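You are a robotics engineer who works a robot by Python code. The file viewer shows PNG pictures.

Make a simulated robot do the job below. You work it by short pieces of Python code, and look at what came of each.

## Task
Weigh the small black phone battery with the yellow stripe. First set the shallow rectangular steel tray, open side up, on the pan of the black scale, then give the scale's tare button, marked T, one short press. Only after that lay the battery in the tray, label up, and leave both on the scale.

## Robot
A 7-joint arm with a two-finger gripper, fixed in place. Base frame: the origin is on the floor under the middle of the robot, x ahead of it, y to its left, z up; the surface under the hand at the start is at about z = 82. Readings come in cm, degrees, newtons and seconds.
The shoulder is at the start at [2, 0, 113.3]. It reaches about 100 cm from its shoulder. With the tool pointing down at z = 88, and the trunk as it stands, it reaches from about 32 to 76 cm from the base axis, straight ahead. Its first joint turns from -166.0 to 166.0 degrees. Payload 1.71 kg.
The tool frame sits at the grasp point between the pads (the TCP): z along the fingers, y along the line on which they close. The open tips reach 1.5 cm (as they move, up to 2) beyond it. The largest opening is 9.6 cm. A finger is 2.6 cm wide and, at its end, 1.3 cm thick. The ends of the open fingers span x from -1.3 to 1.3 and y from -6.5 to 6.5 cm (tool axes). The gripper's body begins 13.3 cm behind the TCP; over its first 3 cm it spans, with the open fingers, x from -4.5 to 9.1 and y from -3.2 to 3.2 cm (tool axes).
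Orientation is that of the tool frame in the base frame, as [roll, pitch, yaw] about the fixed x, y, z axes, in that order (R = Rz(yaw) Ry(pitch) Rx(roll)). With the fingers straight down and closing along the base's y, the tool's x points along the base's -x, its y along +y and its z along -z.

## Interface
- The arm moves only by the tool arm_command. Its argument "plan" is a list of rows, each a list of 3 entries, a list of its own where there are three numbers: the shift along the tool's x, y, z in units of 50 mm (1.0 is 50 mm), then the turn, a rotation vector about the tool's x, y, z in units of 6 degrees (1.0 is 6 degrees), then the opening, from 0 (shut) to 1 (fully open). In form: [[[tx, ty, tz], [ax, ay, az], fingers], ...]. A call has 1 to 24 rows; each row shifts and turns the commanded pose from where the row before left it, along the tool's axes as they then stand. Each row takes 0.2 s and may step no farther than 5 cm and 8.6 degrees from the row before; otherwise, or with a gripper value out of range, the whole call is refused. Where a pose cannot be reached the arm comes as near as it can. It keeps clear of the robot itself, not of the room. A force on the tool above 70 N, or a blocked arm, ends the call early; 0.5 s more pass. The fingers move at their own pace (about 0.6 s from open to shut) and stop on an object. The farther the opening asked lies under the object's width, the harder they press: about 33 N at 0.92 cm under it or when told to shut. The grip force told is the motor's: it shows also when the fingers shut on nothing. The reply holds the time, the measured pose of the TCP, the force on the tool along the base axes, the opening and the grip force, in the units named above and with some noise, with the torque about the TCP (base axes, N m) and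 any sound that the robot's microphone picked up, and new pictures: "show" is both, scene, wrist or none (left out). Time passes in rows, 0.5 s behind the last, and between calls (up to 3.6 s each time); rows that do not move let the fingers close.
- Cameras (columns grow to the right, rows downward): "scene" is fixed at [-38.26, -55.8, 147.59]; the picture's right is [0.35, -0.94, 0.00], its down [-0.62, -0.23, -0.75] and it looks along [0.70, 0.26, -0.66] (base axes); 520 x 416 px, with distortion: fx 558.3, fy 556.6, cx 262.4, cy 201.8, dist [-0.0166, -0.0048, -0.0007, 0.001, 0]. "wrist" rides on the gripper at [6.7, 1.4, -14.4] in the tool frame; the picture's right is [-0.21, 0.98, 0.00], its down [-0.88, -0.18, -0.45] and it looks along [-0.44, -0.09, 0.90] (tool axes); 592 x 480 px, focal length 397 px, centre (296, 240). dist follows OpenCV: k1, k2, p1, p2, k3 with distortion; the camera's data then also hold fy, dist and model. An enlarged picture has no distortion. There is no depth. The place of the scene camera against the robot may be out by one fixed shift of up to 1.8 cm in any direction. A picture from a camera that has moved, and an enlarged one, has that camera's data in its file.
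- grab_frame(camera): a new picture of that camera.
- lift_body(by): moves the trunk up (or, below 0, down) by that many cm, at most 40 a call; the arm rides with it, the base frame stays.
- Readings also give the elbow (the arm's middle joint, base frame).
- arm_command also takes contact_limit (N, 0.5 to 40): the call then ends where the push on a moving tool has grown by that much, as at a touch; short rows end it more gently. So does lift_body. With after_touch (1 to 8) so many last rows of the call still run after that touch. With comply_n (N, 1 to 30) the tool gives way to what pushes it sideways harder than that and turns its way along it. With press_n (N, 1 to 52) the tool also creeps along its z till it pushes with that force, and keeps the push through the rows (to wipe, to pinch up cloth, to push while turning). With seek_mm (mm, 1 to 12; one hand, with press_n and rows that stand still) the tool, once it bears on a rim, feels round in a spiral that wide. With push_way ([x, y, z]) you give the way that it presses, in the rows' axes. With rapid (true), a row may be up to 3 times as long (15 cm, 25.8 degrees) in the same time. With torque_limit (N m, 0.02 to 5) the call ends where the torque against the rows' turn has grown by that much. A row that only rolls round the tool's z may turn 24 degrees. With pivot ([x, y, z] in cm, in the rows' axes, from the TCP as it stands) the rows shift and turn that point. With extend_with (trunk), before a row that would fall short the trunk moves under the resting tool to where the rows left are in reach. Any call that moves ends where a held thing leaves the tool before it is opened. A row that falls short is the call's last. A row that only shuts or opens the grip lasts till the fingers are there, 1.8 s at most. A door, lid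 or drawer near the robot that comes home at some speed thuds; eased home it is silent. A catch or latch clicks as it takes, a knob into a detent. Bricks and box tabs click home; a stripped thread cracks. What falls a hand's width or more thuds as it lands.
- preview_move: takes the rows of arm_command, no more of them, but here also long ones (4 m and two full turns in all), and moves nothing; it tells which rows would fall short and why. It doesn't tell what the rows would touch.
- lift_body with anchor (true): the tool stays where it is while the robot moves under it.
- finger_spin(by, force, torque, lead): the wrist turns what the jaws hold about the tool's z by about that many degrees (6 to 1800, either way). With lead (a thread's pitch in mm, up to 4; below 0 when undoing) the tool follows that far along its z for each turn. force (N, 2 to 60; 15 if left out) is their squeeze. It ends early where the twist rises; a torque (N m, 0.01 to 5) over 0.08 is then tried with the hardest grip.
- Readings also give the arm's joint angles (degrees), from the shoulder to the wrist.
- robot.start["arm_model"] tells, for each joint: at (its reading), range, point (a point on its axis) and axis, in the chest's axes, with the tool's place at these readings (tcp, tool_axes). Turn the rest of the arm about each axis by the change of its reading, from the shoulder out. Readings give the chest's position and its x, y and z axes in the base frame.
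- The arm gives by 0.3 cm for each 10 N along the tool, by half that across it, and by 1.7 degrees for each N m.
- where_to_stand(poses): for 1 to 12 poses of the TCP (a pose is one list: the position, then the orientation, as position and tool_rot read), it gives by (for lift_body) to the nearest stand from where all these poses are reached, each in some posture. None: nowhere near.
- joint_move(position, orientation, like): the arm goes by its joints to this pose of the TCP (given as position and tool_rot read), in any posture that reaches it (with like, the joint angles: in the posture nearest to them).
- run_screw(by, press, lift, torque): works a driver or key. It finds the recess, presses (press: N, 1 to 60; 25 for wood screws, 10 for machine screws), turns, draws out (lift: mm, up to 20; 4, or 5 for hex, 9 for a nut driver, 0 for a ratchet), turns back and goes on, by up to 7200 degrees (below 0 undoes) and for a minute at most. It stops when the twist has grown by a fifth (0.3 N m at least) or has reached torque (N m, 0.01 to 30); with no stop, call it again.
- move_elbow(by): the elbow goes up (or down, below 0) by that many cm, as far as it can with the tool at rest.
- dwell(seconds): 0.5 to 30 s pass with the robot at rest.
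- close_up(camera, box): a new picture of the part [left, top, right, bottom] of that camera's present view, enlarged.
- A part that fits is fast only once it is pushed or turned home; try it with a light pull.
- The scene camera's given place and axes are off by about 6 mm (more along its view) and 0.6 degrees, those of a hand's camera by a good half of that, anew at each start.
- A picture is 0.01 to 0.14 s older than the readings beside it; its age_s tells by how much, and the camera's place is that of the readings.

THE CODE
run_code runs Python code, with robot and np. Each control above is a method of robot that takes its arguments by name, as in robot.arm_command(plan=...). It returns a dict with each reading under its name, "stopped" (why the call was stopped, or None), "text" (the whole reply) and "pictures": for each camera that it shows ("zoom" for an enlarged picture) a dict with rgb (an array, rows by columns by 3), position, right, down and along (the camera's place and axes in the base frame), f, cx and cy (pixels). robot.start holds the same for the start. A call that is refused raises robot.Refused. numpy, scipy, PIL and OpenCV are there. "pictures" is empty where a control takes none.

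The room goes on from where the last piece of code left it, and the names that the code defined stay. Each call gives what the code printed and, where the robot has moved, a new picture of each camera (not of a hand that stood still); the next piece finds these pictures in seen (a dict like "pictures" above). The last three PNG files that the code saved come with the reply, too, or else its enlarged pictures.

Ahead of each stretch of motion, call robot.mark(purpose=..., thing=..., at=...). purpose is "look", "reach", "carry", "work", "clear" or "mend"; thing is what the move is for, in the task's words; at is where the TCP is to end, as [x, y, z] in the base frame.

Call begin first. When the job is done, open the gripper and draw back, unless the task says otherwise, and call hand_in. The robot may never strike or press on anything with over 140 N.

Request:
begin()

```text
The code runs in /workdir/runs/start0.
t: 0.0
position: [18.51, -45.77, 111.23]
tool_rot: [-179.9, -0.1, 179.9]
wrist_force: [0.1, 0.1, 0.0]
wrist_torque: [0.03, -0.03, 0.01]
finger_gap: 9.6
finger_force: 0.1
joint angles: [72.1, 18.5, -0.5, 100.3, 1.1, 60.7, -73.2]
elbow: [6.83, -15.54, 150.13]
trunk travel left (down, up): [-21.2, 17.4]
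chest position: [1.93, 0.05, 113.28]
chest axes: [[0.9999, 0.0001, -0.0165], [-0.0001, 1.0, 0.0], [0.0165, 0.0, 0.9999]]
at 0 s; pictures: scene, wrist
```

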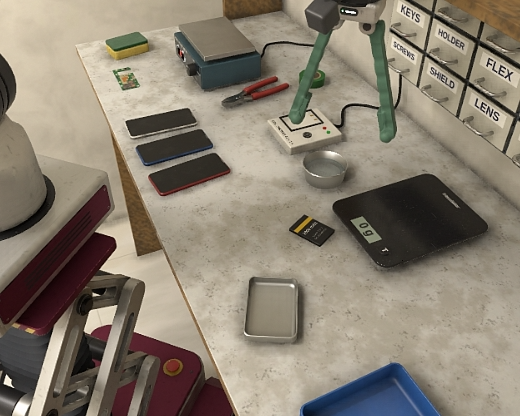

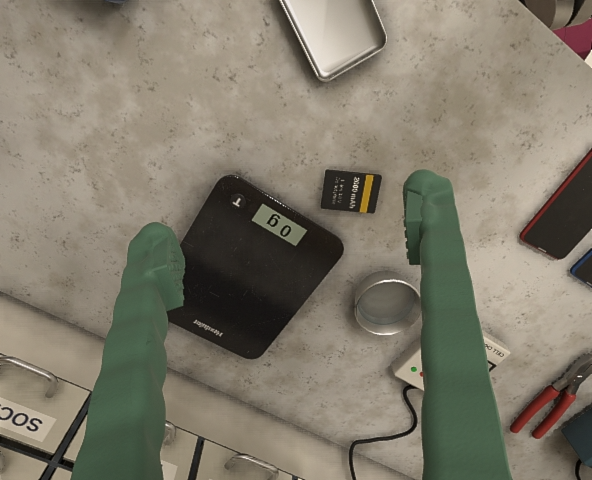

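```python
import numpy as np, cv2
from PIL import Image
s=robot.start
print(s.keys())
for k,v in s['pictures'].items():
    print(k,{a:b for a,b in v.items() if a!='rgb'})
print(s['arm_model'])
Z={}
Z['s_tray']=robot.close_up(camera='scene',box=[225,265,325,355])
Z['s_scale']=robot.close_up(camera='scene',box=[325,155,495,285])
Z['s_bat']=robot.close_up(camera='scene',box=[270,195,357,265])
for k,v in Z.items():
    print(v['text'])
    print(k,{a:(b if a!='rgb' else b.shape) for a,b in v['pictures']['zoom'].items()})
```

```text
dict_keys(['stopped', 'text', 't', 'position', 'tool_rot', 'wrist_force', 'wrist_torque', 'finger_gap', 'finger_force', 'joint angles', 'elbow', 'trunk travel left (down, up)', 'chest position', 'chest axes', 'pictures', 'arm_model'])
scene {'position': array([-38.26, -55.8 , 147.59]), 'right': array([ 0.3525, -0.9358,  0.    ]), 'down': array([-0.6191, -0.2332, -0.7499]), 'along': array([ 0.7018,  0.2643, -0.6615]), 'f': 558.3, 'cx': 262.4, 'cy': 201.8, 'fy': 556.6, 'dist': array([-0.0166, -0.0048, -0.0007,  0.001 ,  0.    ]), 'model': 'radial', 'age_s': 0.043}
wrist {'position': array([ 11.89, -44.35, 125.69]), 'right': array([ 0.2063,  0.9785, -0.0013]), 'down': array([ 0.8764, -0.1842,  0.445 ]), 'along': array([ 0.4352, -0.0929, -0.8955]), 'f': 397.3, 'cx': 296.0, 'cy': 240.0, 'age_s': 0.026}
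{'at': [72.14, 18.54, -0.54, 100.34, 1.13, 60.74, -73.18], 'range': [[-164.0, 164.0], [-84.0, 118.0], [-147.0, 147.0], [2.0, 147.0], [-164.0, 164.0], [-115.0, 115.0], [-172.0, 172.0]], 'point': [[0.41, 0.0, -16.89], [0.13, 0.0, 0.05], [1.12, -3.65, 11.52], [4.53, -15.67, 37.07], [7.93, -26.47, 35.28], [14.07, -45.66, 24.3], [14.29, -45.67, 17.3]], 'axis': [[0.0165, 0.0, -0.9999], [0.9517, 0.3066, 0.0157], [0.0819, -0.3026, 0.9496], [0.9545, 0.2981, 0.0127], [0.2676, -0.8362, -0.4787], [0.9569, 0.289, 0.0301], [0.0321, -0.0021, -0.9995]], 'slides': [False, False, False, False, False, False, False], 'tcp': [14.89, -45.72, -1.39], 'tool_axes': [[-0.9995, 0.0004, -0.0321], [0.0004, 1.0, -0.0021], [0.0321, -0.0021, -0.9995]]}
4.61 times; it has an f, cx and cy of its own
s_tray {'position': array([-38.26, -55.8 , 147.59]), 'right': array([ 0.3525, -0.9358,  0.    ]), 'down': array([-0.6191, -0.2332, -0.7499]), 'along': array([ 0.7018,  0.2643, -0.6615]), 'f': 2572.3, 'cx': 202.1, 'cy': -292.2, 'age_s': 0.043, 'rgb': (417, 520, 3)}
3.05 times; it has an f, cx and cy of its own
s_scale {'position': array([-38.26, -55.8 , 147.59]), 'right': array([ 0.3525, -0.9358,  0.    ]), 'down': array([-0.6191, -0.2332, -0.7499]), 'along': array([ 0.7018,  0.2643, -0.6615]), 'f': 1701.7, 'cx': -190.8, 'cy': 152.5, 'age_s': 0.043, 'rgb': (417, 520, 3)}
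5.93 times; it has an f, cx and cy of its own
s_bat {'position': array([-38.26, -55.8 , 147.59]), 'right': array([ 0.3525, -0.9358,  0.    ]), 'down': array([-0.6191, -0.2332, -0.7499]), 'along': array([ 0.7018,  0.2643, -0.6615]), 'f': 3312.5, 'cx': -43.5, 'cy': 40.6, 'age_s': 0.043, 'rgb': (417, 520, 3)}
at 0 s; pictures: 002_zoom.png, 003_zoom.png, 004_zoom.png
```

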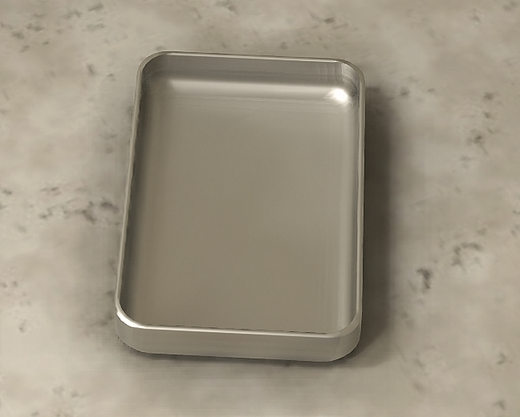

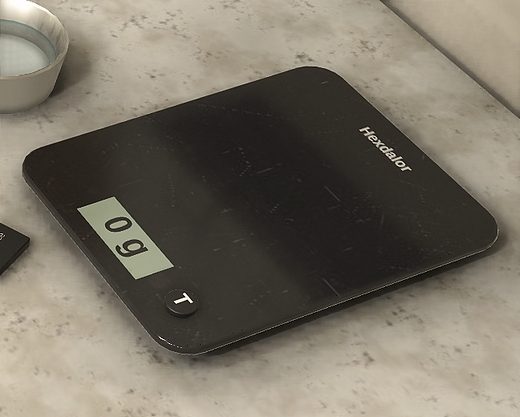

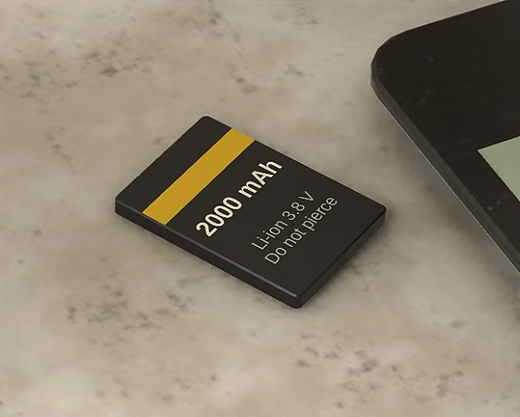

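```python
Z['w_tray']=robot.close_up(camera='wrist',box=[270,0,400,105])
Z['w_scale']=robot.close_up(camera='wrist',box=[140,165,390,368])
Z['w_bat']=robot.close_up(camera='wrist',box=[300,150,400,231])
for k in ['w_tray','w_scale','w_bat']:
    v=Z[k]
    print(v['text'])
    print(k,{a:(b if a!='rgb' else b.shape) for a,b in v['pictures']['zoom'].items()})
```

```text
4.55 times; it has an f, cx and cy of its own
w_tray {'position': array([ 11.89, -44.35, 125.69]), 'right': array([ 0.2063,  0.9785, -0.0013]), 'down': array([ 0.8764, -0.1842,  0.445 ]), 'along': array([ 0.4352, -0.0929, -0.8955]), 'f': 1809.1, 'cx': 118.4, 'cy': 1092.9, 'age_s': 0.026, 'rgb': (480, 592, 3)}
2.36 times; it has an f, cx and cy of its own
w_scale {'position': array([ 11.89, -44.35, 125.69]), 'right': array([ 0.2063,  0.9785, -0.0013]), 'down': array([ 0.8764, -0.1842,  0.445 ]), 'along': array([ 0.4352, -0.0929, -0.8955]), 'f': 939.3, 'cx': 369.3, 'cy': 177.3, 'age_s': 0.026, 'rgb': (480, 592, 3)}
5.92 times; it has an f, cx and cy of its own
w_bat {'position': array([ 11.89, -44.35, 125.69]), 'right': array([ 0.2063,  0.9785, -0.0013]), 'down': array([ 0.8764, -0.1842,  0.445 ]), 'along': array([ 0.4352, -0.0929, -0.8955]), 'f': 2351.8, 'cx': -23.7, 'cy': 533.0, 'age_s': 0.026, 'rgb': (480, 592, 3)}
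at 0 s; pictures: 005_zoom.png, 006_zoom.png, 007_zoom.png
```

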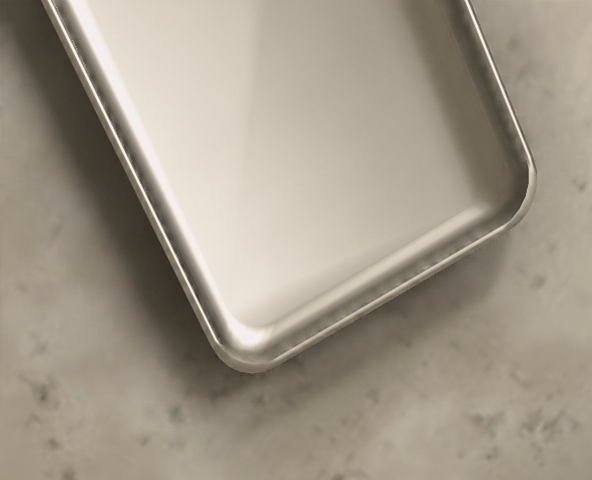

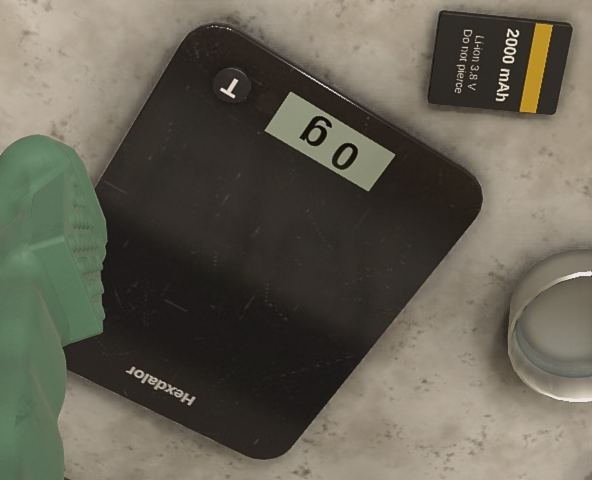

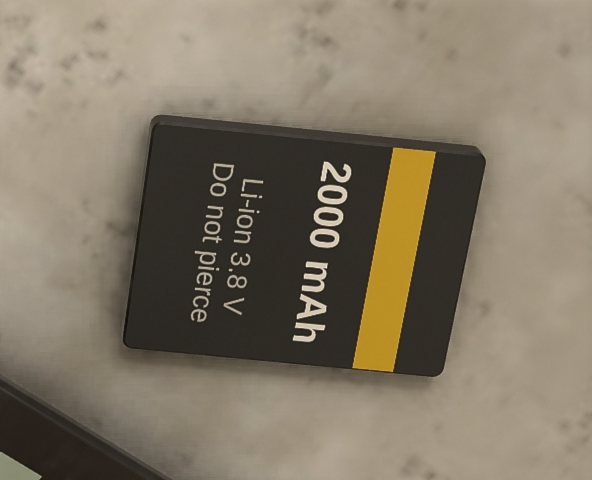

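```python
def ray(c,u,v):
    d=c['along']+c['right']*(u-c['cx'])/c['f']+c['down']*(v-c['cy'])/c.get('fy',c['f'])
    return np.array(c['position'],float),d/np.linalg.norm(d)
def onz(c,u,v,z):
    o,d=ray(c,u,v); return o+d*(z-o[2])/d[2]
def tri(*obs):
    A=np.zeros((3,3));b=np.zeros(3);R=[]
    for c,(u,v) in obs:
        o,d=ray(c,u,v);M=np.eye(3)-np.outer(d,d);A+=M;b+=M@o;R.append((o,M))
    p=np.linalg.solve(A,b)
    return p,[round(float(np.linalg.norm(M@(p-o))),2) for o,M in R]
def proj(c,p):
    q=np.array(p)-c['position'];z=q@c['along']
    return np.array([c['cx']+c['f']*(q@c['right'])/z,c['cy']+c.get('fy',c['f'])*(q@c['down'])/z])
C={k:v['pictures']['zoom'] for k,v in Z.items()}
np.set_printoptions(precision=2,suppress=True)
for a,b in [((142,213),(436,152)),((164,225),(393,147)),((232,128),(394,372)),((254,140),(352,368))]:
    print('bat',tri((C['s_bat'],a),(C['w_bat'],b)))
for a,b in [((135,279),(290,92)),((172,266),(264,130)),((77,208),(395,154)),((113,197),(370,191)),((182,301),(231,87)),((364,131),(192,401)),((408,168),(128,370))]:
    print('scale',tri((C['s_scale'],a),(C['w_scale'],b)))
for z in [83,83.5,84]:
    print(z,'tray scene',[onz(C['s_tray'],*p,z) for p in [(139,50),(366,60),(361,337),(113,325)]])
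    print(z,'tray wrist',[onz(C['w_tray'],*p,z) for p in [(236,388),(548,207),(42,0),(470,0)]])
```

```text
bat (array([ 26.97, -37.72,  81.45]), [0.79, 0.79])
bat (array([ 26.63, -38.51,  81.57]), [0.82, 0.82])
bat (array([ 31.32, -39.1 ,  81.49]), [0.82, 0.82])
bat (array([ 30.99, -39.9 ,  81.58]), [0.86, 0.86])
scale (array([ 26.56, -50.58,  83.9 ]), [0.92, 0.92])
scale (array([ 28.06, -52.21,  84.12]), [0.96, 0.96])
scale (array([ 30.92, -46.38,  83.68]), [0.88, 0.88])
scale (array([ 32.65, -48.01,  83.61]), [0.9, 0.9])
scale (array([ 25.62, -53.18,  84.2 ]), [0.92, 0.92])
scale (array([ 42.3 , -60.11,  84.84]), [0.98, 0.98])
scale (array([ 39.33, -62.7 ,  85.27]), [0.92, 0.92])
83 tray scene [array([ 13.56, -34.06,  83.  ]), array([ 15.79, -41.2 ,  83.  ]), array([  5.48, -44.38,  83.  ]), array([  3.27, -37.32,  83.  ])]
83 tray wrist [array([ 16.17, -42.65,  83.  ]), array([ 14.  , -35.55,  83.  ]), array([  8.11, -45.19,  83.  ]), array([  9.91, -36.71,  83.  ])]
83.5 tray scene [array([ 13.16, -34.23,  83.5 ]), array([ 15.37, -41.31,  83.5 ]), array([  5.14, -44.46,  83.5 ]), array([  2.95, -37.46,  83.5 ])]
83.5 tray wrist [array([ 16.12, -42.67,  83.5 ]), array([ 13.97, -35.65,  83.5 ]), array([  8.16, -45.18,  83.5 ]), array([  9.93, -36.79,  83.5 ])]
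84 tray scene [array([ 12.76, -34.4 ,  84.  ]), array([ 14.95, -41.43,  84.  ]), array([  4.8 , -44.55,  84.  ]), array([  2.63, -37.6 ,  84.  ])]
84 tray wrist [array([ 16.07, -42.69,  84.  ]), array([ 13.95, -35.75,  84.  ]), array([  8.2 , -45.17,  84.  ]), array([  9.95, -36.88,  84.  ])]
at 0 s; pictures: none, as the robot has not moved
```

```python
Z['s_fing']=robot.close_up(camera='scene',box=[250,0,440,152])
Z['s_f1']=robot.close_up(camera='scene',box=[280,65,410,155])
Z['w_f']=robot.close_up(camera='wrist',box=[100,130,490,350])
for k in ['s_fing','s_f1','w_f']:
    C[k]=Z[k]['pictures']['zoom']
```

```text
at 0 s; pictures: 008_zoom.png, 009_zoom.png, 010_zoom.png
```

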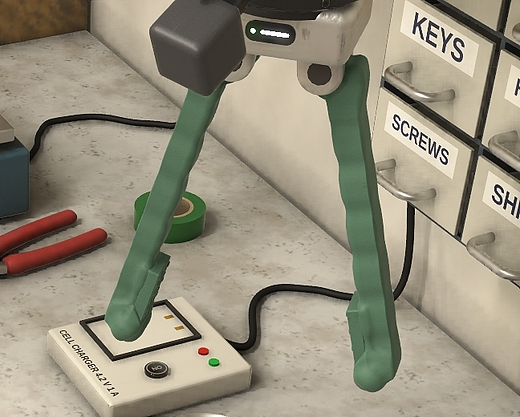

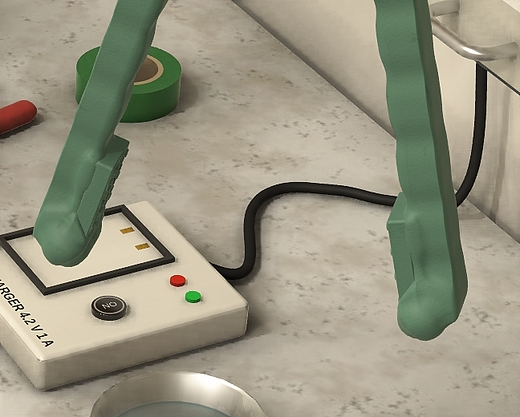

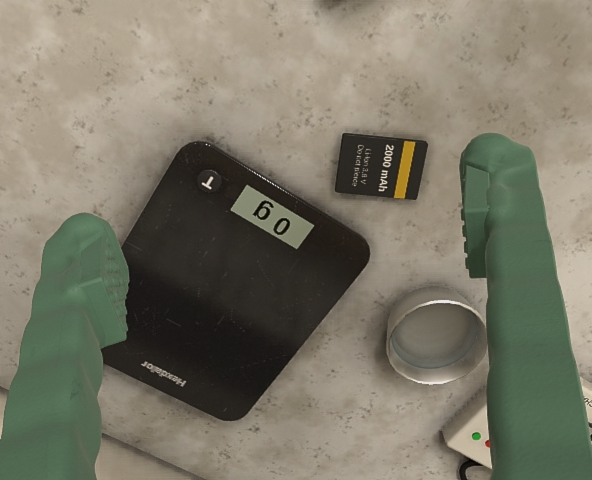

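```python
from scipy.spatial.transform import Rotation as Rot, Slerp
def Rof(rpy): return Rot.from_euler('xyz',rpy,degrees=True)
def down(a): return Rof([180,0,180+a])   # a: turn about base z from the start orientation
last=robot.start
def rows_from(poses,p0,R0):
    rows=[];p=np.array(p0,float);R=R0
    for q,Q,g in poses:
        t=R.inv().apply(np.array(q)-p)/5.0
        a=(R.inv()*Q).as_rotvec(degrees=True)/6.0
        rows.append([[float(x) for x in t],[float(x) for x in a],float(np.clip(g,0,1))]);p=np.array(q,float);R=Q
    return rows
def ease(t): return 0.5-0.5*np.cos(np.pi*t)
def line(p0,R0,p1,R1,n,g0,g1=None):
    g1=g0 if g1 is None else g1
    sl=Slerp([0,1],Rot.concatenate([R0,R1]));out=[]
    for i in range(1,n+1):
        s=float(np.clip(ease(i/n),0,1));out.append((np.array(p0)+(np.array(p1)-np.array(p0))*s,sl(s),g0+(g1-g0)*s))
    return out
def cur(): return np.array(last['position'],float),Rof(last['tool_rot'])
p0,R0=cur()
plan=rows_from(line(p0,R0,[9.9,-40.6,93],down(17.3),10,1.0),p0,R0)
print(robot.preview_move(plan=plan)['text'])
print(robot.where_to_stand(poses=[[9.9,-40.6,84,180,0,197.3],[35,-55,86,180,0,224],[25.6,-53.5,86,180,0,224],[28,-41,84,180,0,160],[28,-41,84,180,0,250],[35,-55,86,180,0,134]])['text'])
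for z in [82,82.5]:
    print([onz(C['w_bat'],*p,z) for p in [(152,123),(487,155),(442,377),(122,347)]])
    print([onz(C['s_bat'],*p,z) for p in [(298,298),(113,198),(205,114),(388,208)]])
```

```text
every row is in reach
by: 0.0
[array([ 25.26, -43.8 ,  82.  ]), array([ 27.21, -37.61,  82.  ]), array([ 31.62, -39.01,  82.  ]), array([ 29.66, -45.18,  82.  ])]
[array([ 24.62, -42.16,  82.  ]), array([ 26.57, -36.14,  82.  ]), array([ 30.85, -37.53,  82.  ]), array([ 28.93, -43.55,  82.  ])]
[array([ 25.11, -43.8 ,  82.5 ]), array([ 27.03, -37.69,  82.5 ]), array([ 31.4 , -39.07,  82.5 ]), array([ 29.46, -45.17,  82.5 ])]
[array([ 24.14, -42.26,  82.5 ]), array([ 26.07, -36.29,  82.5 ]), array([ 30.32, -37.67,  82.5 ]), array([ 28.42, -43.64,  82.5 ])]
at 0 s; pictures: scene, wrist
```

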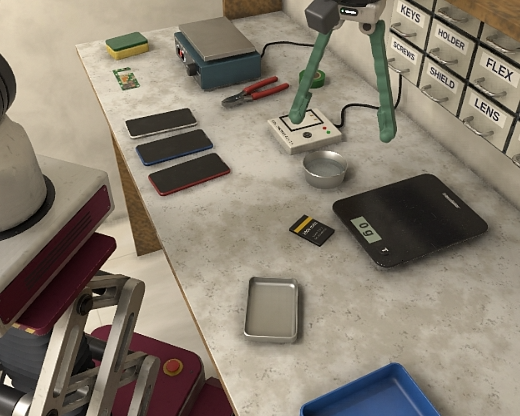

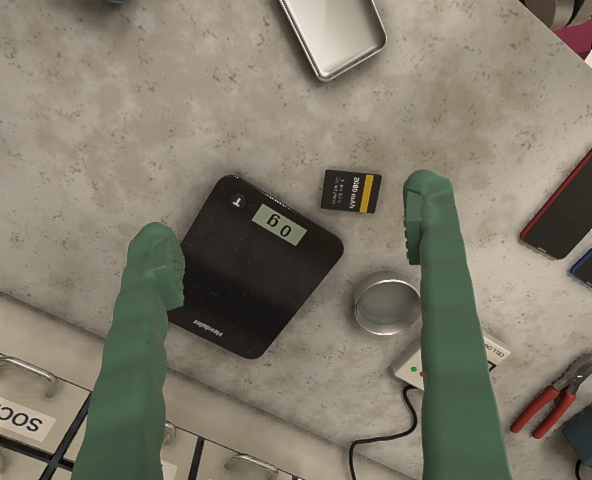

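```python
W0=seen['wrist'];S0=seen['scene']
robot.mark(purpose='reach',thing='shallow rectangular steel tray',at=[9.9,-40.6,84.0])
last=robot.arm_command(plan=plan)
print(last['text'])
cmdp,cmdR=np.array([9.9,-40.6,93]),down(17.3)
```

```text
t: 3.1
position: [9.76, -40.59, 93.0]
tool_rot: [-179.9, 0.0, -162.5]
wrist_force: [-0.3, 1.4, 0.5]
wrist_torque: [0.0, 0.0, 0.0]
finger_gap: 9.6
finger_force: 0.1
joint angles: [84.2, 27.7, 3.0, 125.1, -1.0, 27.1, -98.1]
elbow: [4.31, -21.68, 147.24]
joints allow a turn about the tool's z of: [330.0, -140.0]
trunk travel left (down, up): [-21.2, 17.4]
chest position: [1.91, 0.05, 113.28]
chest axes: [[0.9999, 0.0, -0.0163], [0.0, 1.0, 0.0], [0.0163, 0.0, 0.9999]]
at 3 s; pictures: scene, wrist
```

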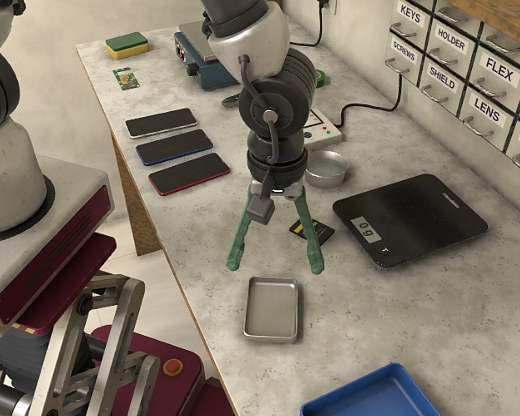

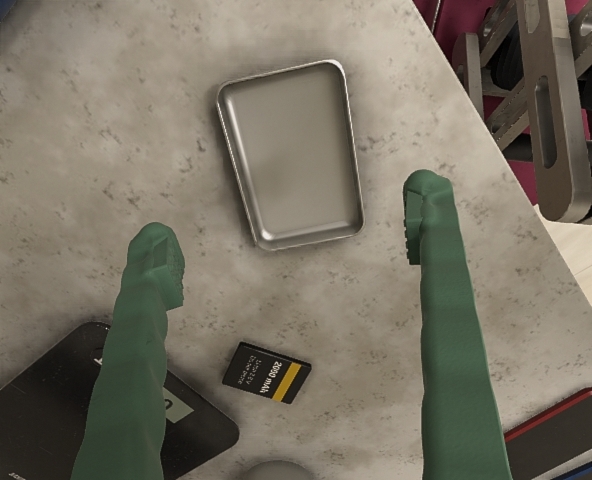

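```python
W1=seen['wrist'];S1=seen['scene']
def zoom(name,cam,box):
    r=robot.close_up(camera=cam,box=box);C[name]=r['pictures']['zoom'];return C[name]
zoom('w1_tray','wrist',[165,52,415,255]);zoom('w1_bat','wrist',[217,332,317,413]);zoom('s1_f','scene',[190,220,360,356])
print(W1['position'])
```

```text
[  3.05 -41.26 107.39]
at 3 s; pictures: 016_zoom.png, 017_zoom.png, 018_zoom.png
```

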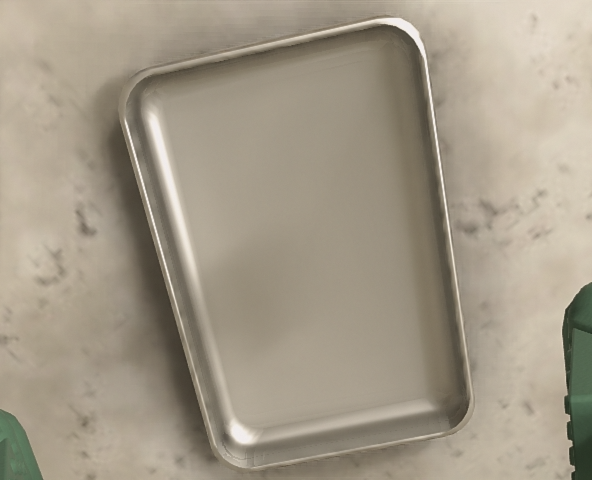

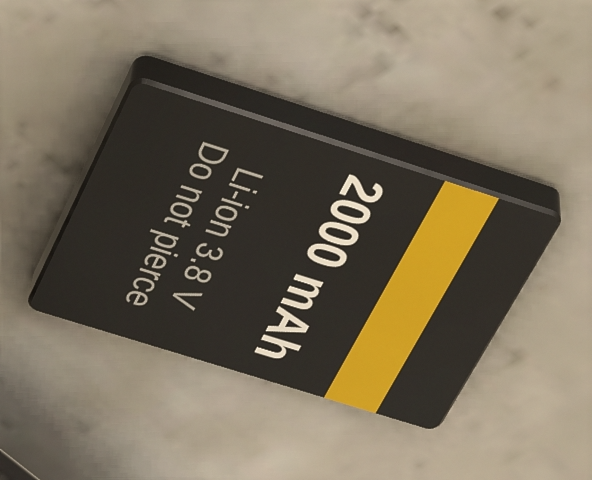

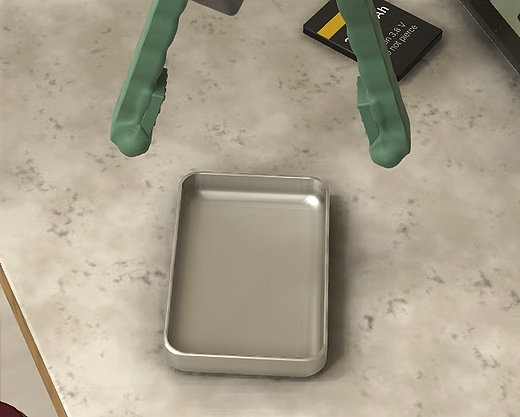

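```python
for a,b in [((499,198),(436,152)),((446,181),(393,147)),((376,413),(394,372)),((324,397),(352,368))]:
    print('bat',tri((C['w1_bat'],a),(C['w_bat'],b)))
def isect(a,b,c,d):
    l=np.cross([*a,1],[*b,1]);m=np.cross([*c,1],[*d,1]);x=np.cross(l,m);return x[:2]/x[2]
L=((120,115),(211,445));Tp=((150,68),(380,18));Rr=((426,55),(474,400));B=((255,470),(450,434))
k1=[isect(*L,*Tp),isect(*Tp,*Rr),isect(*Rr,*B),isect(*B,*L)]
L0=((42,0),(213,347));B0=((275,366),(512,229));R0_=((470,0),(534,163))
k0=[isect(*R0_,*B0),isect(*B0,*L0)]
print(tri((C['w1_tray'],k1[2]),(C['w_tray'],k0[0])),tri((C['w1_tray'],k1[3]),(C['w_tray'],k0[1])))
for z in [83,83.5,84]:
    P=np.array([onz(C['w1_tray'],*p,z) for p in k1]);print(z,P,P.mean(0),[np.linalg.norm(P[i]-P[(i+1)%4]).round(2) for i in range(4)],[np.degrees(np.arctan2(*(P[(i+1)%4]-P[i])[[1,0]])).round(1) for i in range(4)])
def projd(c,P):
    q=np.atleast_2d(P)-c['position'];z=q@c['along'];x=q@c['right']/z;y=q@c['down']/z
    if 'dist' in c:
        k1_,k2_,p1,p2,k3=c['dist'];r2=x*x+y*y;f=1+k1_*r2+k2_*r2*r2
        x,y=x*f+2*p1*x*y+p2*(r2+2*x*x),y*f+p1*(r2+2*y*y)+2*p2*x*y
    return np.stack([c['cx']+c['f']*x,c['cy']+c.get('fy',c['f'])*y],1)
def ortho(c,z,x0,x1,y0,y1,res=10):
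    xs=np.arange(x0,x1,1/res);ys=np.arange(y1,y0,-1/res);X,Y=np.meshgrid(xs,ys)
    uv=projd(c,np.stack([X.ravel(),Y.ravel(),np.full(X.size,z)],1)).astype(np.float32)-0.5
    return cv2.remap(c['rgb'],uv[:,0].reshape(X.shape),uv[:,1].reshape(X.shape),cv2.INTER_CUBIC)
O=[ortho(c,82,-5,55,-75,-20) for c in (W0,W1,S0)]
Image.fromarray(np.hstack(O)).save('o.png')
```

```text
bat (array([ 26.71, -38.55,  82.71]), [0.11, 0.11])
bat (array([ 26.44, -39.33,  82.75]), [0.12, 0.12])
bat (array([ 30.99, -39.91,  82.77]), [0.11, 0.11])
bat (array([ 30.74, -40.7 ,  82.77]), [0.11, 0.11])
(array([ 13.97, -35.48,  83.41]), [0.09, 0.09]) (array([ 16.16, -42.64,  83.52]), [0.08, 0.08])
83 [[  5.71 -45.88  83.  ]
 [  3.48 -38.62  83.  ]
 [ 14.16 -35.29  83.  ]
 [ 16.46 -42.59  83.  ]] [  9.95 -40.6   83.  ] [np.float64(7.6), np.float64(11.19), np.float64(7.66), np.float64(11.25)] [np.float64(107.0), np.float64(17.3), np.float64(-72.5), np.float64(-163.0)]
83.5 [[  5.65 -45.79  83.5 ]
 [  3.48 -38.67  83.5 ]
 [ 13.93 -35.41  83.5 ]
 [ 16.19 -42.57  83.5 ]] [  9.81 -40.61  83.5 ] [np.float64(7.44), np.float64(10.96), np.float64(7.5), np.float64(11.02)] [np.float64(107.0), np.float64(17.3), np.float64(-72.5), np.float64(-163.0)]
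84 [[  5.6  -45.7   84.  ]
 [  3.47 -38.73  84.  ]
 [ 13.71 -35.53  84.  ]
 [ 15.91 -42.54  84.  ]] [  9.67 -40.62  84.  ] [np.float64(7.29), np.float64(10.73), np.float64(7.35), np.float64(10.79)] [np.float64(107.0), np.float64(17.3), np.float64(-72.5), np.float64(-163.0)]
at 3 s; pictures: o.png
```

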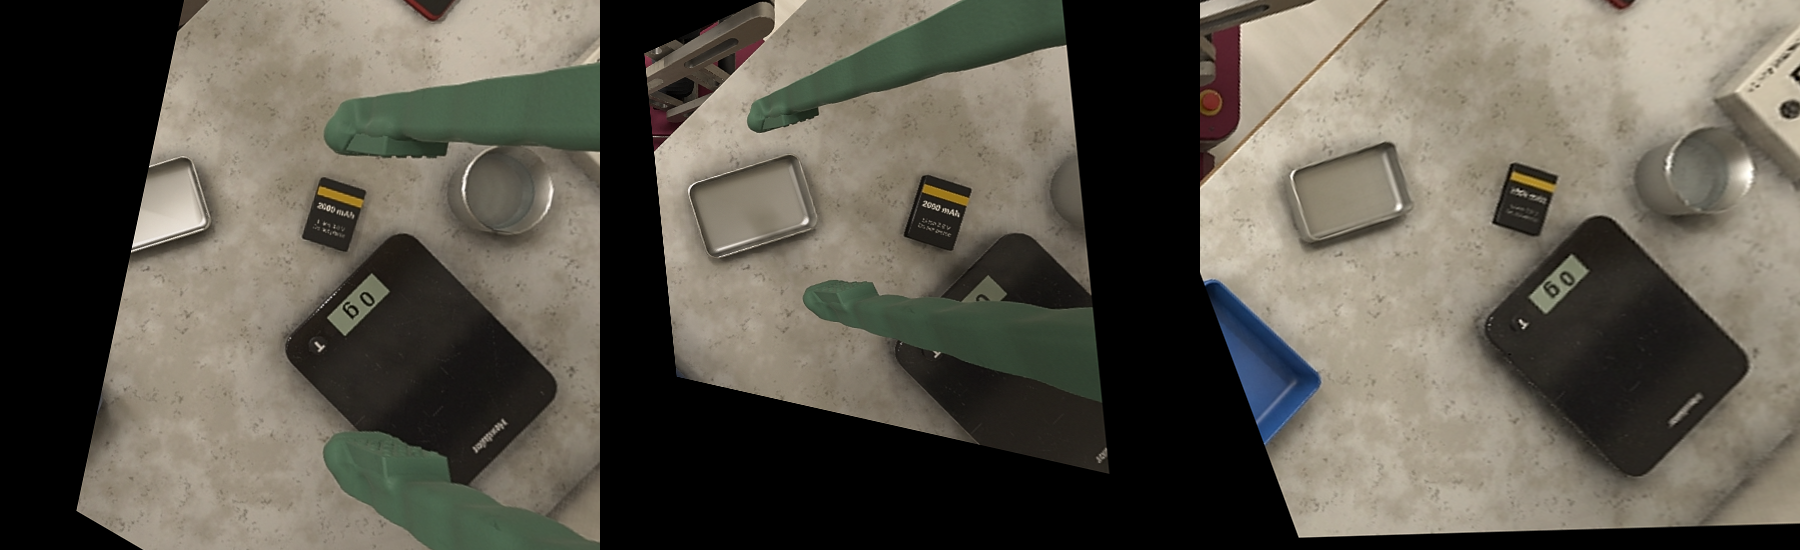

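```python
from scipy.optimize import least_squares
def hp(im):
    g=cv2.cvtColor(im,cv2.COLOR_RGB2GRAY).astype(np.float32)
    return cv2.GaussianBlur(g,(0,0),1.0)-cv2.GaussianBlur(g,(0,0),6)
def tmask(im):
    f=im.astype(int);m=(f.min(2)>75)&(f[...,0]>=f[...,1]-2)
    return m
X0,X1,Y0,Y1=-5,55,-75,-20
def w2o(x,y): return (x-X0)*10,(Y1-y)*10
free=np.ones(O[0].shape[:2],np.uint8)
cv2.fillPoly(free,[np.array([(75,175),(205,135),(235,240),(105,275)])],0)
cv2.fillPoly(free,[np.array([(0,0),(240,0),(0,230)])],0)
cv2.fillPoly(free,[np.array([(430,0),(600,0),(600,260),(430,260)])],0)
cv2.fillPoly(free,[np.array([(600,440),(600,550),(490,550)])],0)
def match(ca,cb,h=20,sr=24,step=25):
    A=ortho(ca,82,X0,X1,Y0,Y1);Bm=ortho(cb,82,X0,X1,Y0,Y1);a=hp(A);b=hp(Bm);ma=tmask(A)&(free>0);mb=tmask(Bm);out=[]
    for v in range(h+sr,a.shape[0]-h-sr,step):
        for u in range(h+sr,a.shape[1]-h-sr,step):
            if not ma[v-h-4:v+h+5,u-h-4:u+h+5].all(): continue
            r=cv2.matchTemplate(b[v-h-sr:v+h+sr+1,u-h-sr:u+h+sr+1],a[v-h:v+h+1,u-h:u+h+1],cv2.TM_CCOEFF_NORMED)
            j,i=np.unravel_index(r.argmax(),r.shape)
            if r.max()<0.7 or min(i,j)<1 or max(i,j)>2*sr-1: continue
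            if not mb[v+j-sr-h:v+j-sr+h+1,u+i-sr-h:u+i-sr+h+1].all(): continue
            di=0.5*(r[j,i-1]-r[j,i+1])/(r[j,i-1]-2*r[j,i]+r[j,i+1]);dj=0.5*(r[j-1,i]-r[j+1,i])/(r[j-1,i]-2*r[j,i]+r[j+1,i])
            Pa=np.array([X0+u/10,Y1-v/10,82]);Pb=np.array([X0+(u+i-sr+di)/10,Y1-(v+j-sr+dj)/10,82])
            out.append((Pa,Pb))
    return out
def corr(c,x):
    # corrected camera; x: 6 wrist + 6 scene params
    isS=np.linalg.norm(c['position']-S0['position'])<0.1
    e=x[6:12] if isS else x[:6]
    M=np.stack([c['right'],c['down'],c['along']],1);M2=M@Rot.from_rotvec(np.radians(e[3:])).as_matrix()
    d=dict(c);d['position']=c['position']+M@e[:3];d['right'],d['down'],d['along']=M2.T;d['dR']=M2@np.linalg.inv(M)
    return d
pairs=[(W0,W1,match(W0,W1)),(W0,S0,match(W0,S0)),(W1,S0,match(W1,S0))]
print([len(p[2]) for p in pairs])
pts=[]
for a,b,c in zip([(499,198),(446,181),(376,413),(324,397)],[(436,152),(393,147),(394,372),(352,368)],[(142,213),(164,225),(232,128),(254,140)]):
    pts.append([('w1_bat',a),('w_bat',b),('s_bat',c)])
for a,b in [((135,279),(290,92)),((172,266),(264,130)),((77,208),(395,154)),((113,197),(370,191)),((182,301),(231,87))]:
    pts.append([('s_scale',a),('w_scale',b)])
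pts.append([('w1_tray',k1[2]),('w_tray',k0[0]),('s_tray',(139,50))]);pts.append([('w1_tray',k1[3]),('w_tray',k0[1]),('s_tray',(366,60))])
pts.append([('w1_tray',k1[0]),('s_tray',(361,337))]);pts.append([('w1_tray',k1[1]),('s_tray',(113,325))])
def res(x):
    r=[]
    for ca,cb,m in pairs:
        if not m: continue
        o=[]
        for k,c in enumerate((ca,cb)):
            d=corr(c,x);P=np.array([q[k] for q in m]);D=(P-c['position'])@d['dR'].T
            o.append(d['position']+D*((x[12]-d['position'][2])/D[:,2])[:,None])
        r+=list(((o[0]-o[1])[:,:2]/0.15).ravel())
    for ob in pts:
        cs=[(corr(C[n],x),uv) for n,uv in ob];p,_=tri(*cs)
        for c,uv in cs:
            o,d=ray(c,*uv);r+=list(np.cross(p-o,d)/0.08)
    r+=list(x[:3]/0.25)+list(x[3:6]/0.3)+list(x[6:9]/1.2)+list(x[9:12]/0.5)+[(x[12]-82)/0.5]
    return np.array(r)
sol=least_squares(res,np.r_[np.zeros(12),82],loss='soft_l1');xs=sol.x
print(xs,np.sqrt(np.diag(np.linalg.inv(sol.jac.T@sol.jac))),np.sqrt(np.mean(sol.fun**2)))
for ob in pts: print(ob[0][0],tri(*[(corr(C[n],xs),uv) for n,uv in ob]))
# finger tips check
for nm,st in (('s_f1',robot.start),('s1_f',last)):
    for y in (5.7,-5.7):
        print(nm,proj(corr(C[nm],xs),np.array(st['position'])+Rof(st['tool_rot']).apply([0,y,0.8])))
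```

```text
[14, 82, 18]
[-0.01 -0.09 -0.    0.27  0.32  0.17  1.03 -0.14 -1.12  0.12  0.12  0.12
 82.03] [0.21 0.22 0.21 0.16 0.22 0.24 0.35 0.35 0.22 0.19 0.28 0.2  0.24] 0.16390773552166896
w1_bat (array([ 26.51, -38.33,  82.58]), [0.01, 0.0, 0.01])
w1_bat (array([ 26.22, -39.1 ,  82.63]), [0.01, 0.02, 0.01])
w1_bat (array([ 30.8 , -39.69,  82.59]), [0.01, 0.0, 0.01])
w1_bat (array([ 30.53, -40.47,  82.61]), [0.01, 0.02, 0.02])
s_scale (array([ 26.68, -51.08,  83.99]), [0.03, 0.03])
s_scale (array([ 28.28, -52.74,  84.05]), [0.05, 0.05])
s_scale (array([ 30.86, -46.87,  84.08]), [0.01, 0.01])
s_scale (array([ 32.7 , -48.51,  83.83]), [0.01, 0.01])
s_scale (array([ 25.82, -53.72,  84.12]), [0.01, 0.01])
w1_tray (array([ 13.74, -35.27,  83.52]), [0.05, 0.02, 0.05])
w1_tray (array([ 15.9 , -42.44,  83.59]), [0.03, 0.02, 0.02])
w1_tray (array([  5.42, -45.62,  83.74]), [0.02, 0.02])
w1_tray (array([  3.26, -38.56,  83.71]), [0.02, 0.02])
s_f1 [ 60.83 235.38]
s_f1 [423.42 307.71]
s1_f [127.8  132.58]
s1_f [384.88 142.17]
at 3 s; pictures: none, as the robot has not moved
```

```python
zoom('s1_f2','scene',[218,215,305,285]);zoom('w1_fr','wrist',[365,162,500,272]);zoom('w1_fl','wrist',[95,212,230,322])
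```

```text
at 3 s; pictures: 019_zoom.png, 020_zoom.png, 021_zoom.png
```

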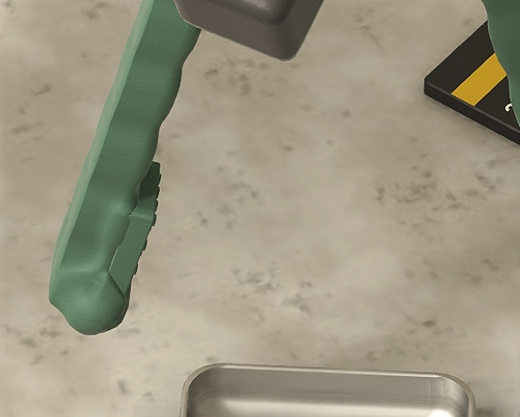

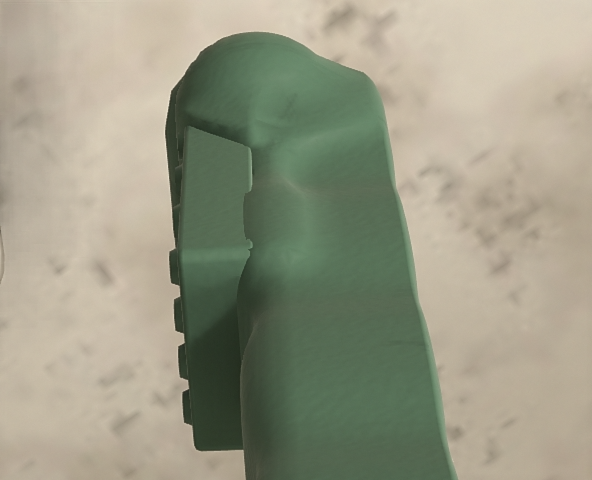

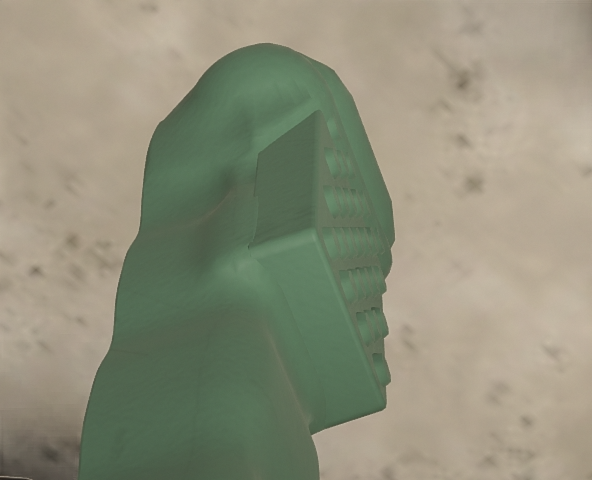

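```python
p0,R0=cur()
tg=np.array([9.68,-40.5,84.1]);Rg=down(17.2)
robot.mark(purpose='reach',thing='shallow rectangular steel tray',at=list(map(float,tg)))
poses=line(p0,R0,tg,Rg,7,1.0)
last=robot.arm_command(plan=rows_from(poses,p0,R0))
print(last['text'])
if last['stopped'] is None and np.linalg.norm(last['wrist_force'])<5:
    last=robot.arm_command(plan=[[[0,0,0],[0,0,0],0.70]]*2)
    print(last['text'])
```

```text
t: 4.9
position: [9.79, -40.53, 84.01]
tool_rot: [179.8, -0.1, -163.0]
wrist_force: [0.5, 0.4, 0.8]
wrist_torque: [-0.01, 0.0, 0.0]
finger_gap: 9.6
finger_force: 0.0
joint angles: [83.6, 40.0, 2.5, 125.4, -2.9, 14.6, -95.8]
elbow: [5.33, -28.33, 141.55]
joints allow a turn about the tool's z of: [340.0, -140.0]
trunk travel left (down, up): [-21.2, 17.4]
chest position: [1.93, 0.05, 113.28]
chest axes: [[0.9999, 0.0, -0.0165], [0.0, 1.0, -0.0001], [0.0165, 0.0001, 0.9999]]
t: 6.3
position: [9.79, -40.52, 83.99]
tool_rot: [179.8, -0.2, -163.0]
wrist_force: [-0.6, 1.0, 1.2]
mean force: [-0.42, 0.01, 0.52]
wrist_torque: [0.04, 0.0, -0.01]
finger_gap: 7.48
finger_force: 20.1
joint angles: [83.3, 40.0, 2.3, 125.4, -3.0, 14.6, -95.7]
elbow: [5.72, -28.75, 141.51]
joints allow a turn about the tool's z of: [340.0, -140.0]
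trunk travel left (down, up): [-21.2, 17.4]
chest position: [1.92, 0.05, 113.28]
chest axes: [[0.9999, 0.0, -0.0164], [0.0, 1.0, 0.0], [0.0164, 0.0, 0.9999]]
at 6 s; pictures: scene, wrist
```

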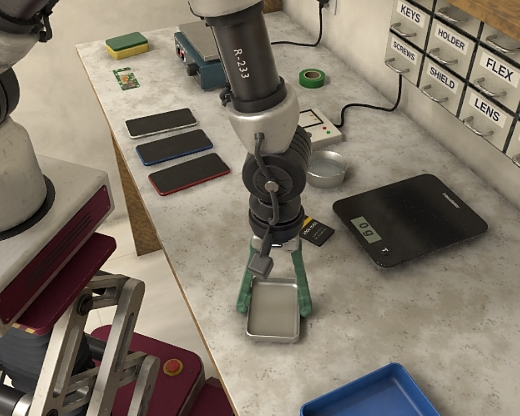

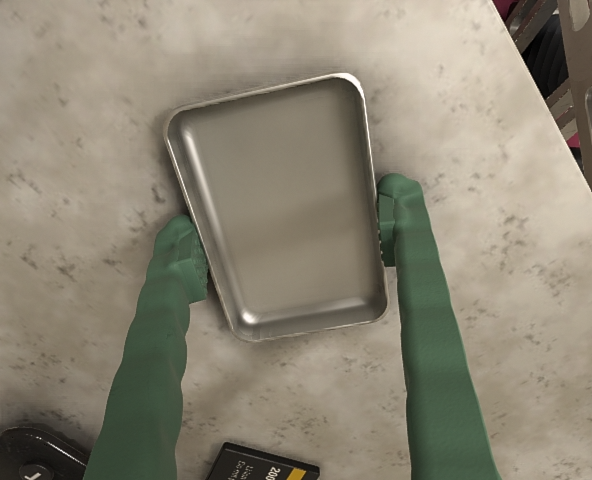

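```python
W2=seen['wrist'];grip_tray=dict(last)
zoom('w2_tray','wrist',[100,60,460,352])
c=corr(C['w_scale'],xs)
F=((240,29),(470,170));Rr=((478,222),(292,447));B=((248,457),(70,374));L=((100,180),(183,40))
K=np.array([onz(c,*isect(*a,*b),84.0) for a,b in ((L,F),(F,Rr),(Rr,B),(B,L))])
print(K,K.mean(0),[np.linalg.norm(K[i]-K[(i+1)%4]).round(2) for i in range(4)],[np.degrees(np.arctan2(*(K[(i+1)%4]-K[i])[[1,0]])).round(1) for i in range(4)])
ctr=K.mean(0);u=np.array([np.cos(np.radians(-45.5)),np.sin(np.radians(-45.5)),0]);v=np.array([-u[1],u[0],0])
for nm,p in (('disp',(264,130)),('T',(231,87)),('logo',(165,375))):
    q=onz(c,*p,84.0)-ctr;print(nm,q@u,q@v)
cw=corr(W0,xs)
print('wall',[(onz(cw,*p,82)-ctr)@u for p in ((0,292),(200,385),(380,470))])
print('T',tri((c,(231,87)),(corr(W2,xs),(36,476))))
```

```text
[[ 21.85 -53.95  84.  ]
 [ 34.   -41.96  84.  ]
 [ 49.23 -57.71  84.  ]
 [ 37.49 -69.73  84.  ]] [ 35.64 -55.84  84.  ] [np.float64(17.07), np.float64(21.91), np.float64(16.8), np.float64(22.22)] [np.float64(44.6), np.float64(-46.0), np.float64(-134.4), np.float64(134.7)]
disp -7.2963277872001 -3.0891304052962916
T -8.33507776427376 -5.514508054738431
logo 8.315048973039117 -0.12731810816948672
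wall [np.float64(20.367623985660792), np.float64(20.751634650905345), np.float64(21.475741069119994)]
T (array([ 25.93, -53.84,  83.76]), [0.03, 0.03])
at 6 s; pictures: 025_zoom.png
```

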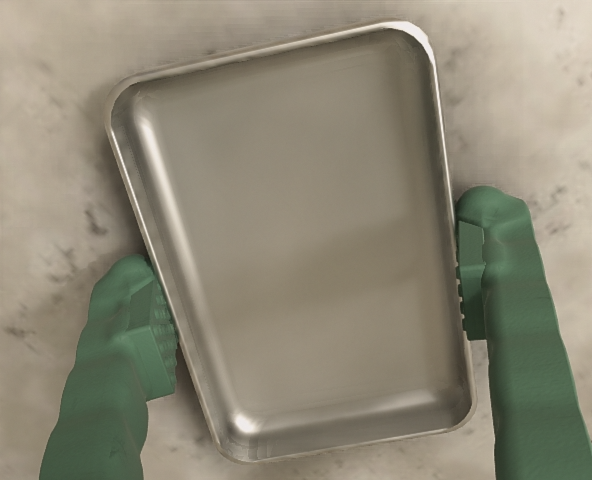

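```python
def arc(p0,R0,p1,R1,n,h0,h1,g0,g1=None,gw=(0.2,0.8),rw=(0.08,0.92)):
    g1=g0 if g1 is None else g1
    p0=np.array(p0,float);p1=np.array(p1,float);a=p0+[0,0,h0];b=p1+[0,0,h1]
    t=np.linspace(0,1,400)[:,None];P=(1-t)**3*p0+3*(1-t)**2*t*a+3*(1-t)*t*t*b+t**3*p1
    S=np.r_[0,np.cumsum(np.linalg.norm(np.diff(P,axis=0),axis=1))];S/=S[-1]
    sl=Slerp([0,1],Rot.concatenate([R0,R1]));out=[]
    for i in range(1,n+1):
        s=ease(i/n);q=np.array([np.interp(s,S,P[:,k]) for k in range(3)])
        out.append((q,sl(float(np.clip((s-rw[0])/(rw[1]-rw[0]),0,1))),g0+(g1-g0)*float(np.clip((s-gw[0])/(gw[1]-gw[0]),0,1))))
    return out
p0,R0=cur()
tg=np.array([36.75,-56.85,87.5]);Rg=down(44.5)
poses=arc(p0,R0,tg,Rg,16,9,6,0.70)
plan=rows_from(poses,p0,R0)
pv=robot.preview_move(plan=plan)['text'];print(pv,max(np.linalg.norm(r[0]) for r in plan))
if 'every row' in pv:
    robot.mark(purpose='carry',thing='shallow rectangular steel tray',at=[36.75,-56.85,86.0])
    last=robot.arm_command(plan=plan);print(last['text'])
```

```text
every row is in reach 0.6996100440573532
t: 9.8
position: [35.4, -56.11, 89.25]
tool_rot: [179.6, 0.4, -135.6]
wrist_force: [-0.1, 0.3, -0.5]
wrist_torque: [0.02, -0.01, -0.03]
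finger_gap: 7.48
finger_force: 19.8
joint angles: [65.7, 55.9, 9.3, 71.7, -8.2, 52.9, -99.9]
elbow: [17.07, -32.32, 132.59]
joints allow a turn about the tool's z of: [310.0, -100.0]
the forearm leant on something, up to 50 N
trunk travel left (down, up): [-21.2, 17.4]
chest position: [1.94, 0.02, 113.28]
chest axes: [[0.9999, -0.0008, -0.0164], [0.0008, 1.0, 0.0003], [0.0164, -0.0003, 0.9999]]
stops so far: 1
stopped in row 15: the arm was blocked; the commanded pose is now the measured one
at 10 s; pictures: scene, wrist
```

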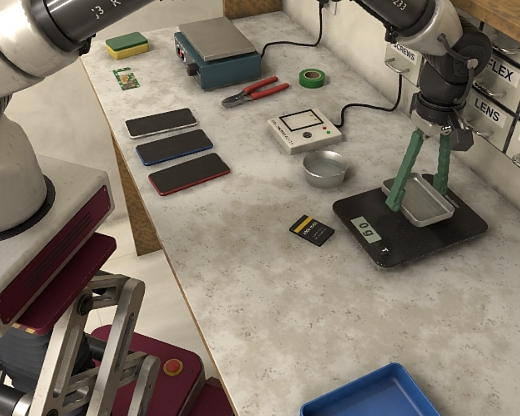

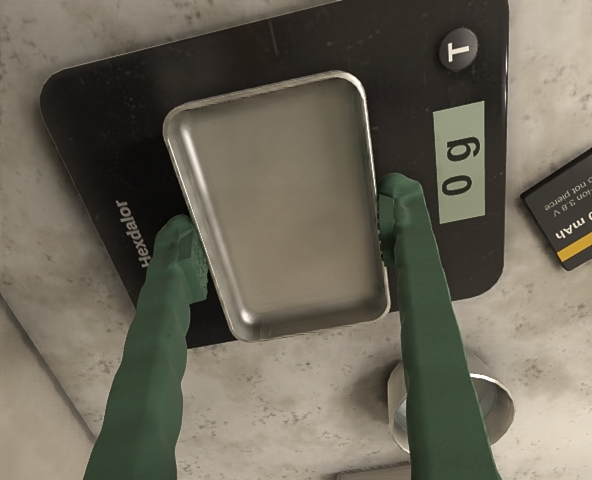

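```python
W3=seen['wrist'];S3=seen['scene'];blocked=dict(last)
zoom('s3_arm','scene',[320,0,520,160])
im=np.hstack([cv2.resize(S['rgb'][0:160,320:520],None,fx=3,fy=3,interpolation=cv2.INTER_CUBIC) for S in (S1,S3)])
Image.fromarray(im).save('a.png');Image.fromarray(C['s3_arm']['rgb']).resize((1040,834)).save('b.png')
am=robot.start['arm_model']
def fk(q,st):
    P=np.array(am['point'],float);A=np.array(am['axis'],float);T=np.array(am['tcp'],float);TA=np.array(am['tool_axes'],float)
    for i in range(7):
        R=Rot.from_rotvec(A[i]/np.linalg.norm(A[i])*np.radians(q[i]-am['at'][i]));o=P[i].copy()
        for j in range(i+1,7): P[j]=o+R.apply(P[j]-o);A[j]=R.apply(A[j])
        T=o+R.apply(T-o);TA=R.apply(TA)
    M=np.array(st['chest axes']);c=np.array(st['chest position'])
    return P@M+c,A@M,T@M+c,TA@M
print(fk(last['joint angles'],last))
```

```text
(array([[  2.07,   0.02,  96.38],
       [  2.07,   0.02, 113.33],
       [  6.18,  -9.1 , 120.1 ],
       [ 17.2 , -32.07, 132.74],
       [ 22.99, -41.34, 129.3 ],
       [ 33.6 , -56.32, 115.53],
       [ 33.73, -56.26, 108.53]]), array([[ 0.  ,  0.  , -1.  ],
       [ 0.91,  0.41,  0.  ],
       [ 0.34, -0.76,  0.56],
       [ 0.86,  0.49,  0.13],
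       [ 0.46, -0.65, -0.6 ],
       [ 0.82,  0.57,  0.02],
       [ 0.02,  0.01, -1.  ]]), array([ 34.09, -56.12,  89.83]), array([[-0.71, -0.7 , -0.02],
       [-0.7 ,  0.72, -0.01],
       [ 0.02,  0.01, -1.  ]]))
at 10 s; pictures: a.png, b.png
```

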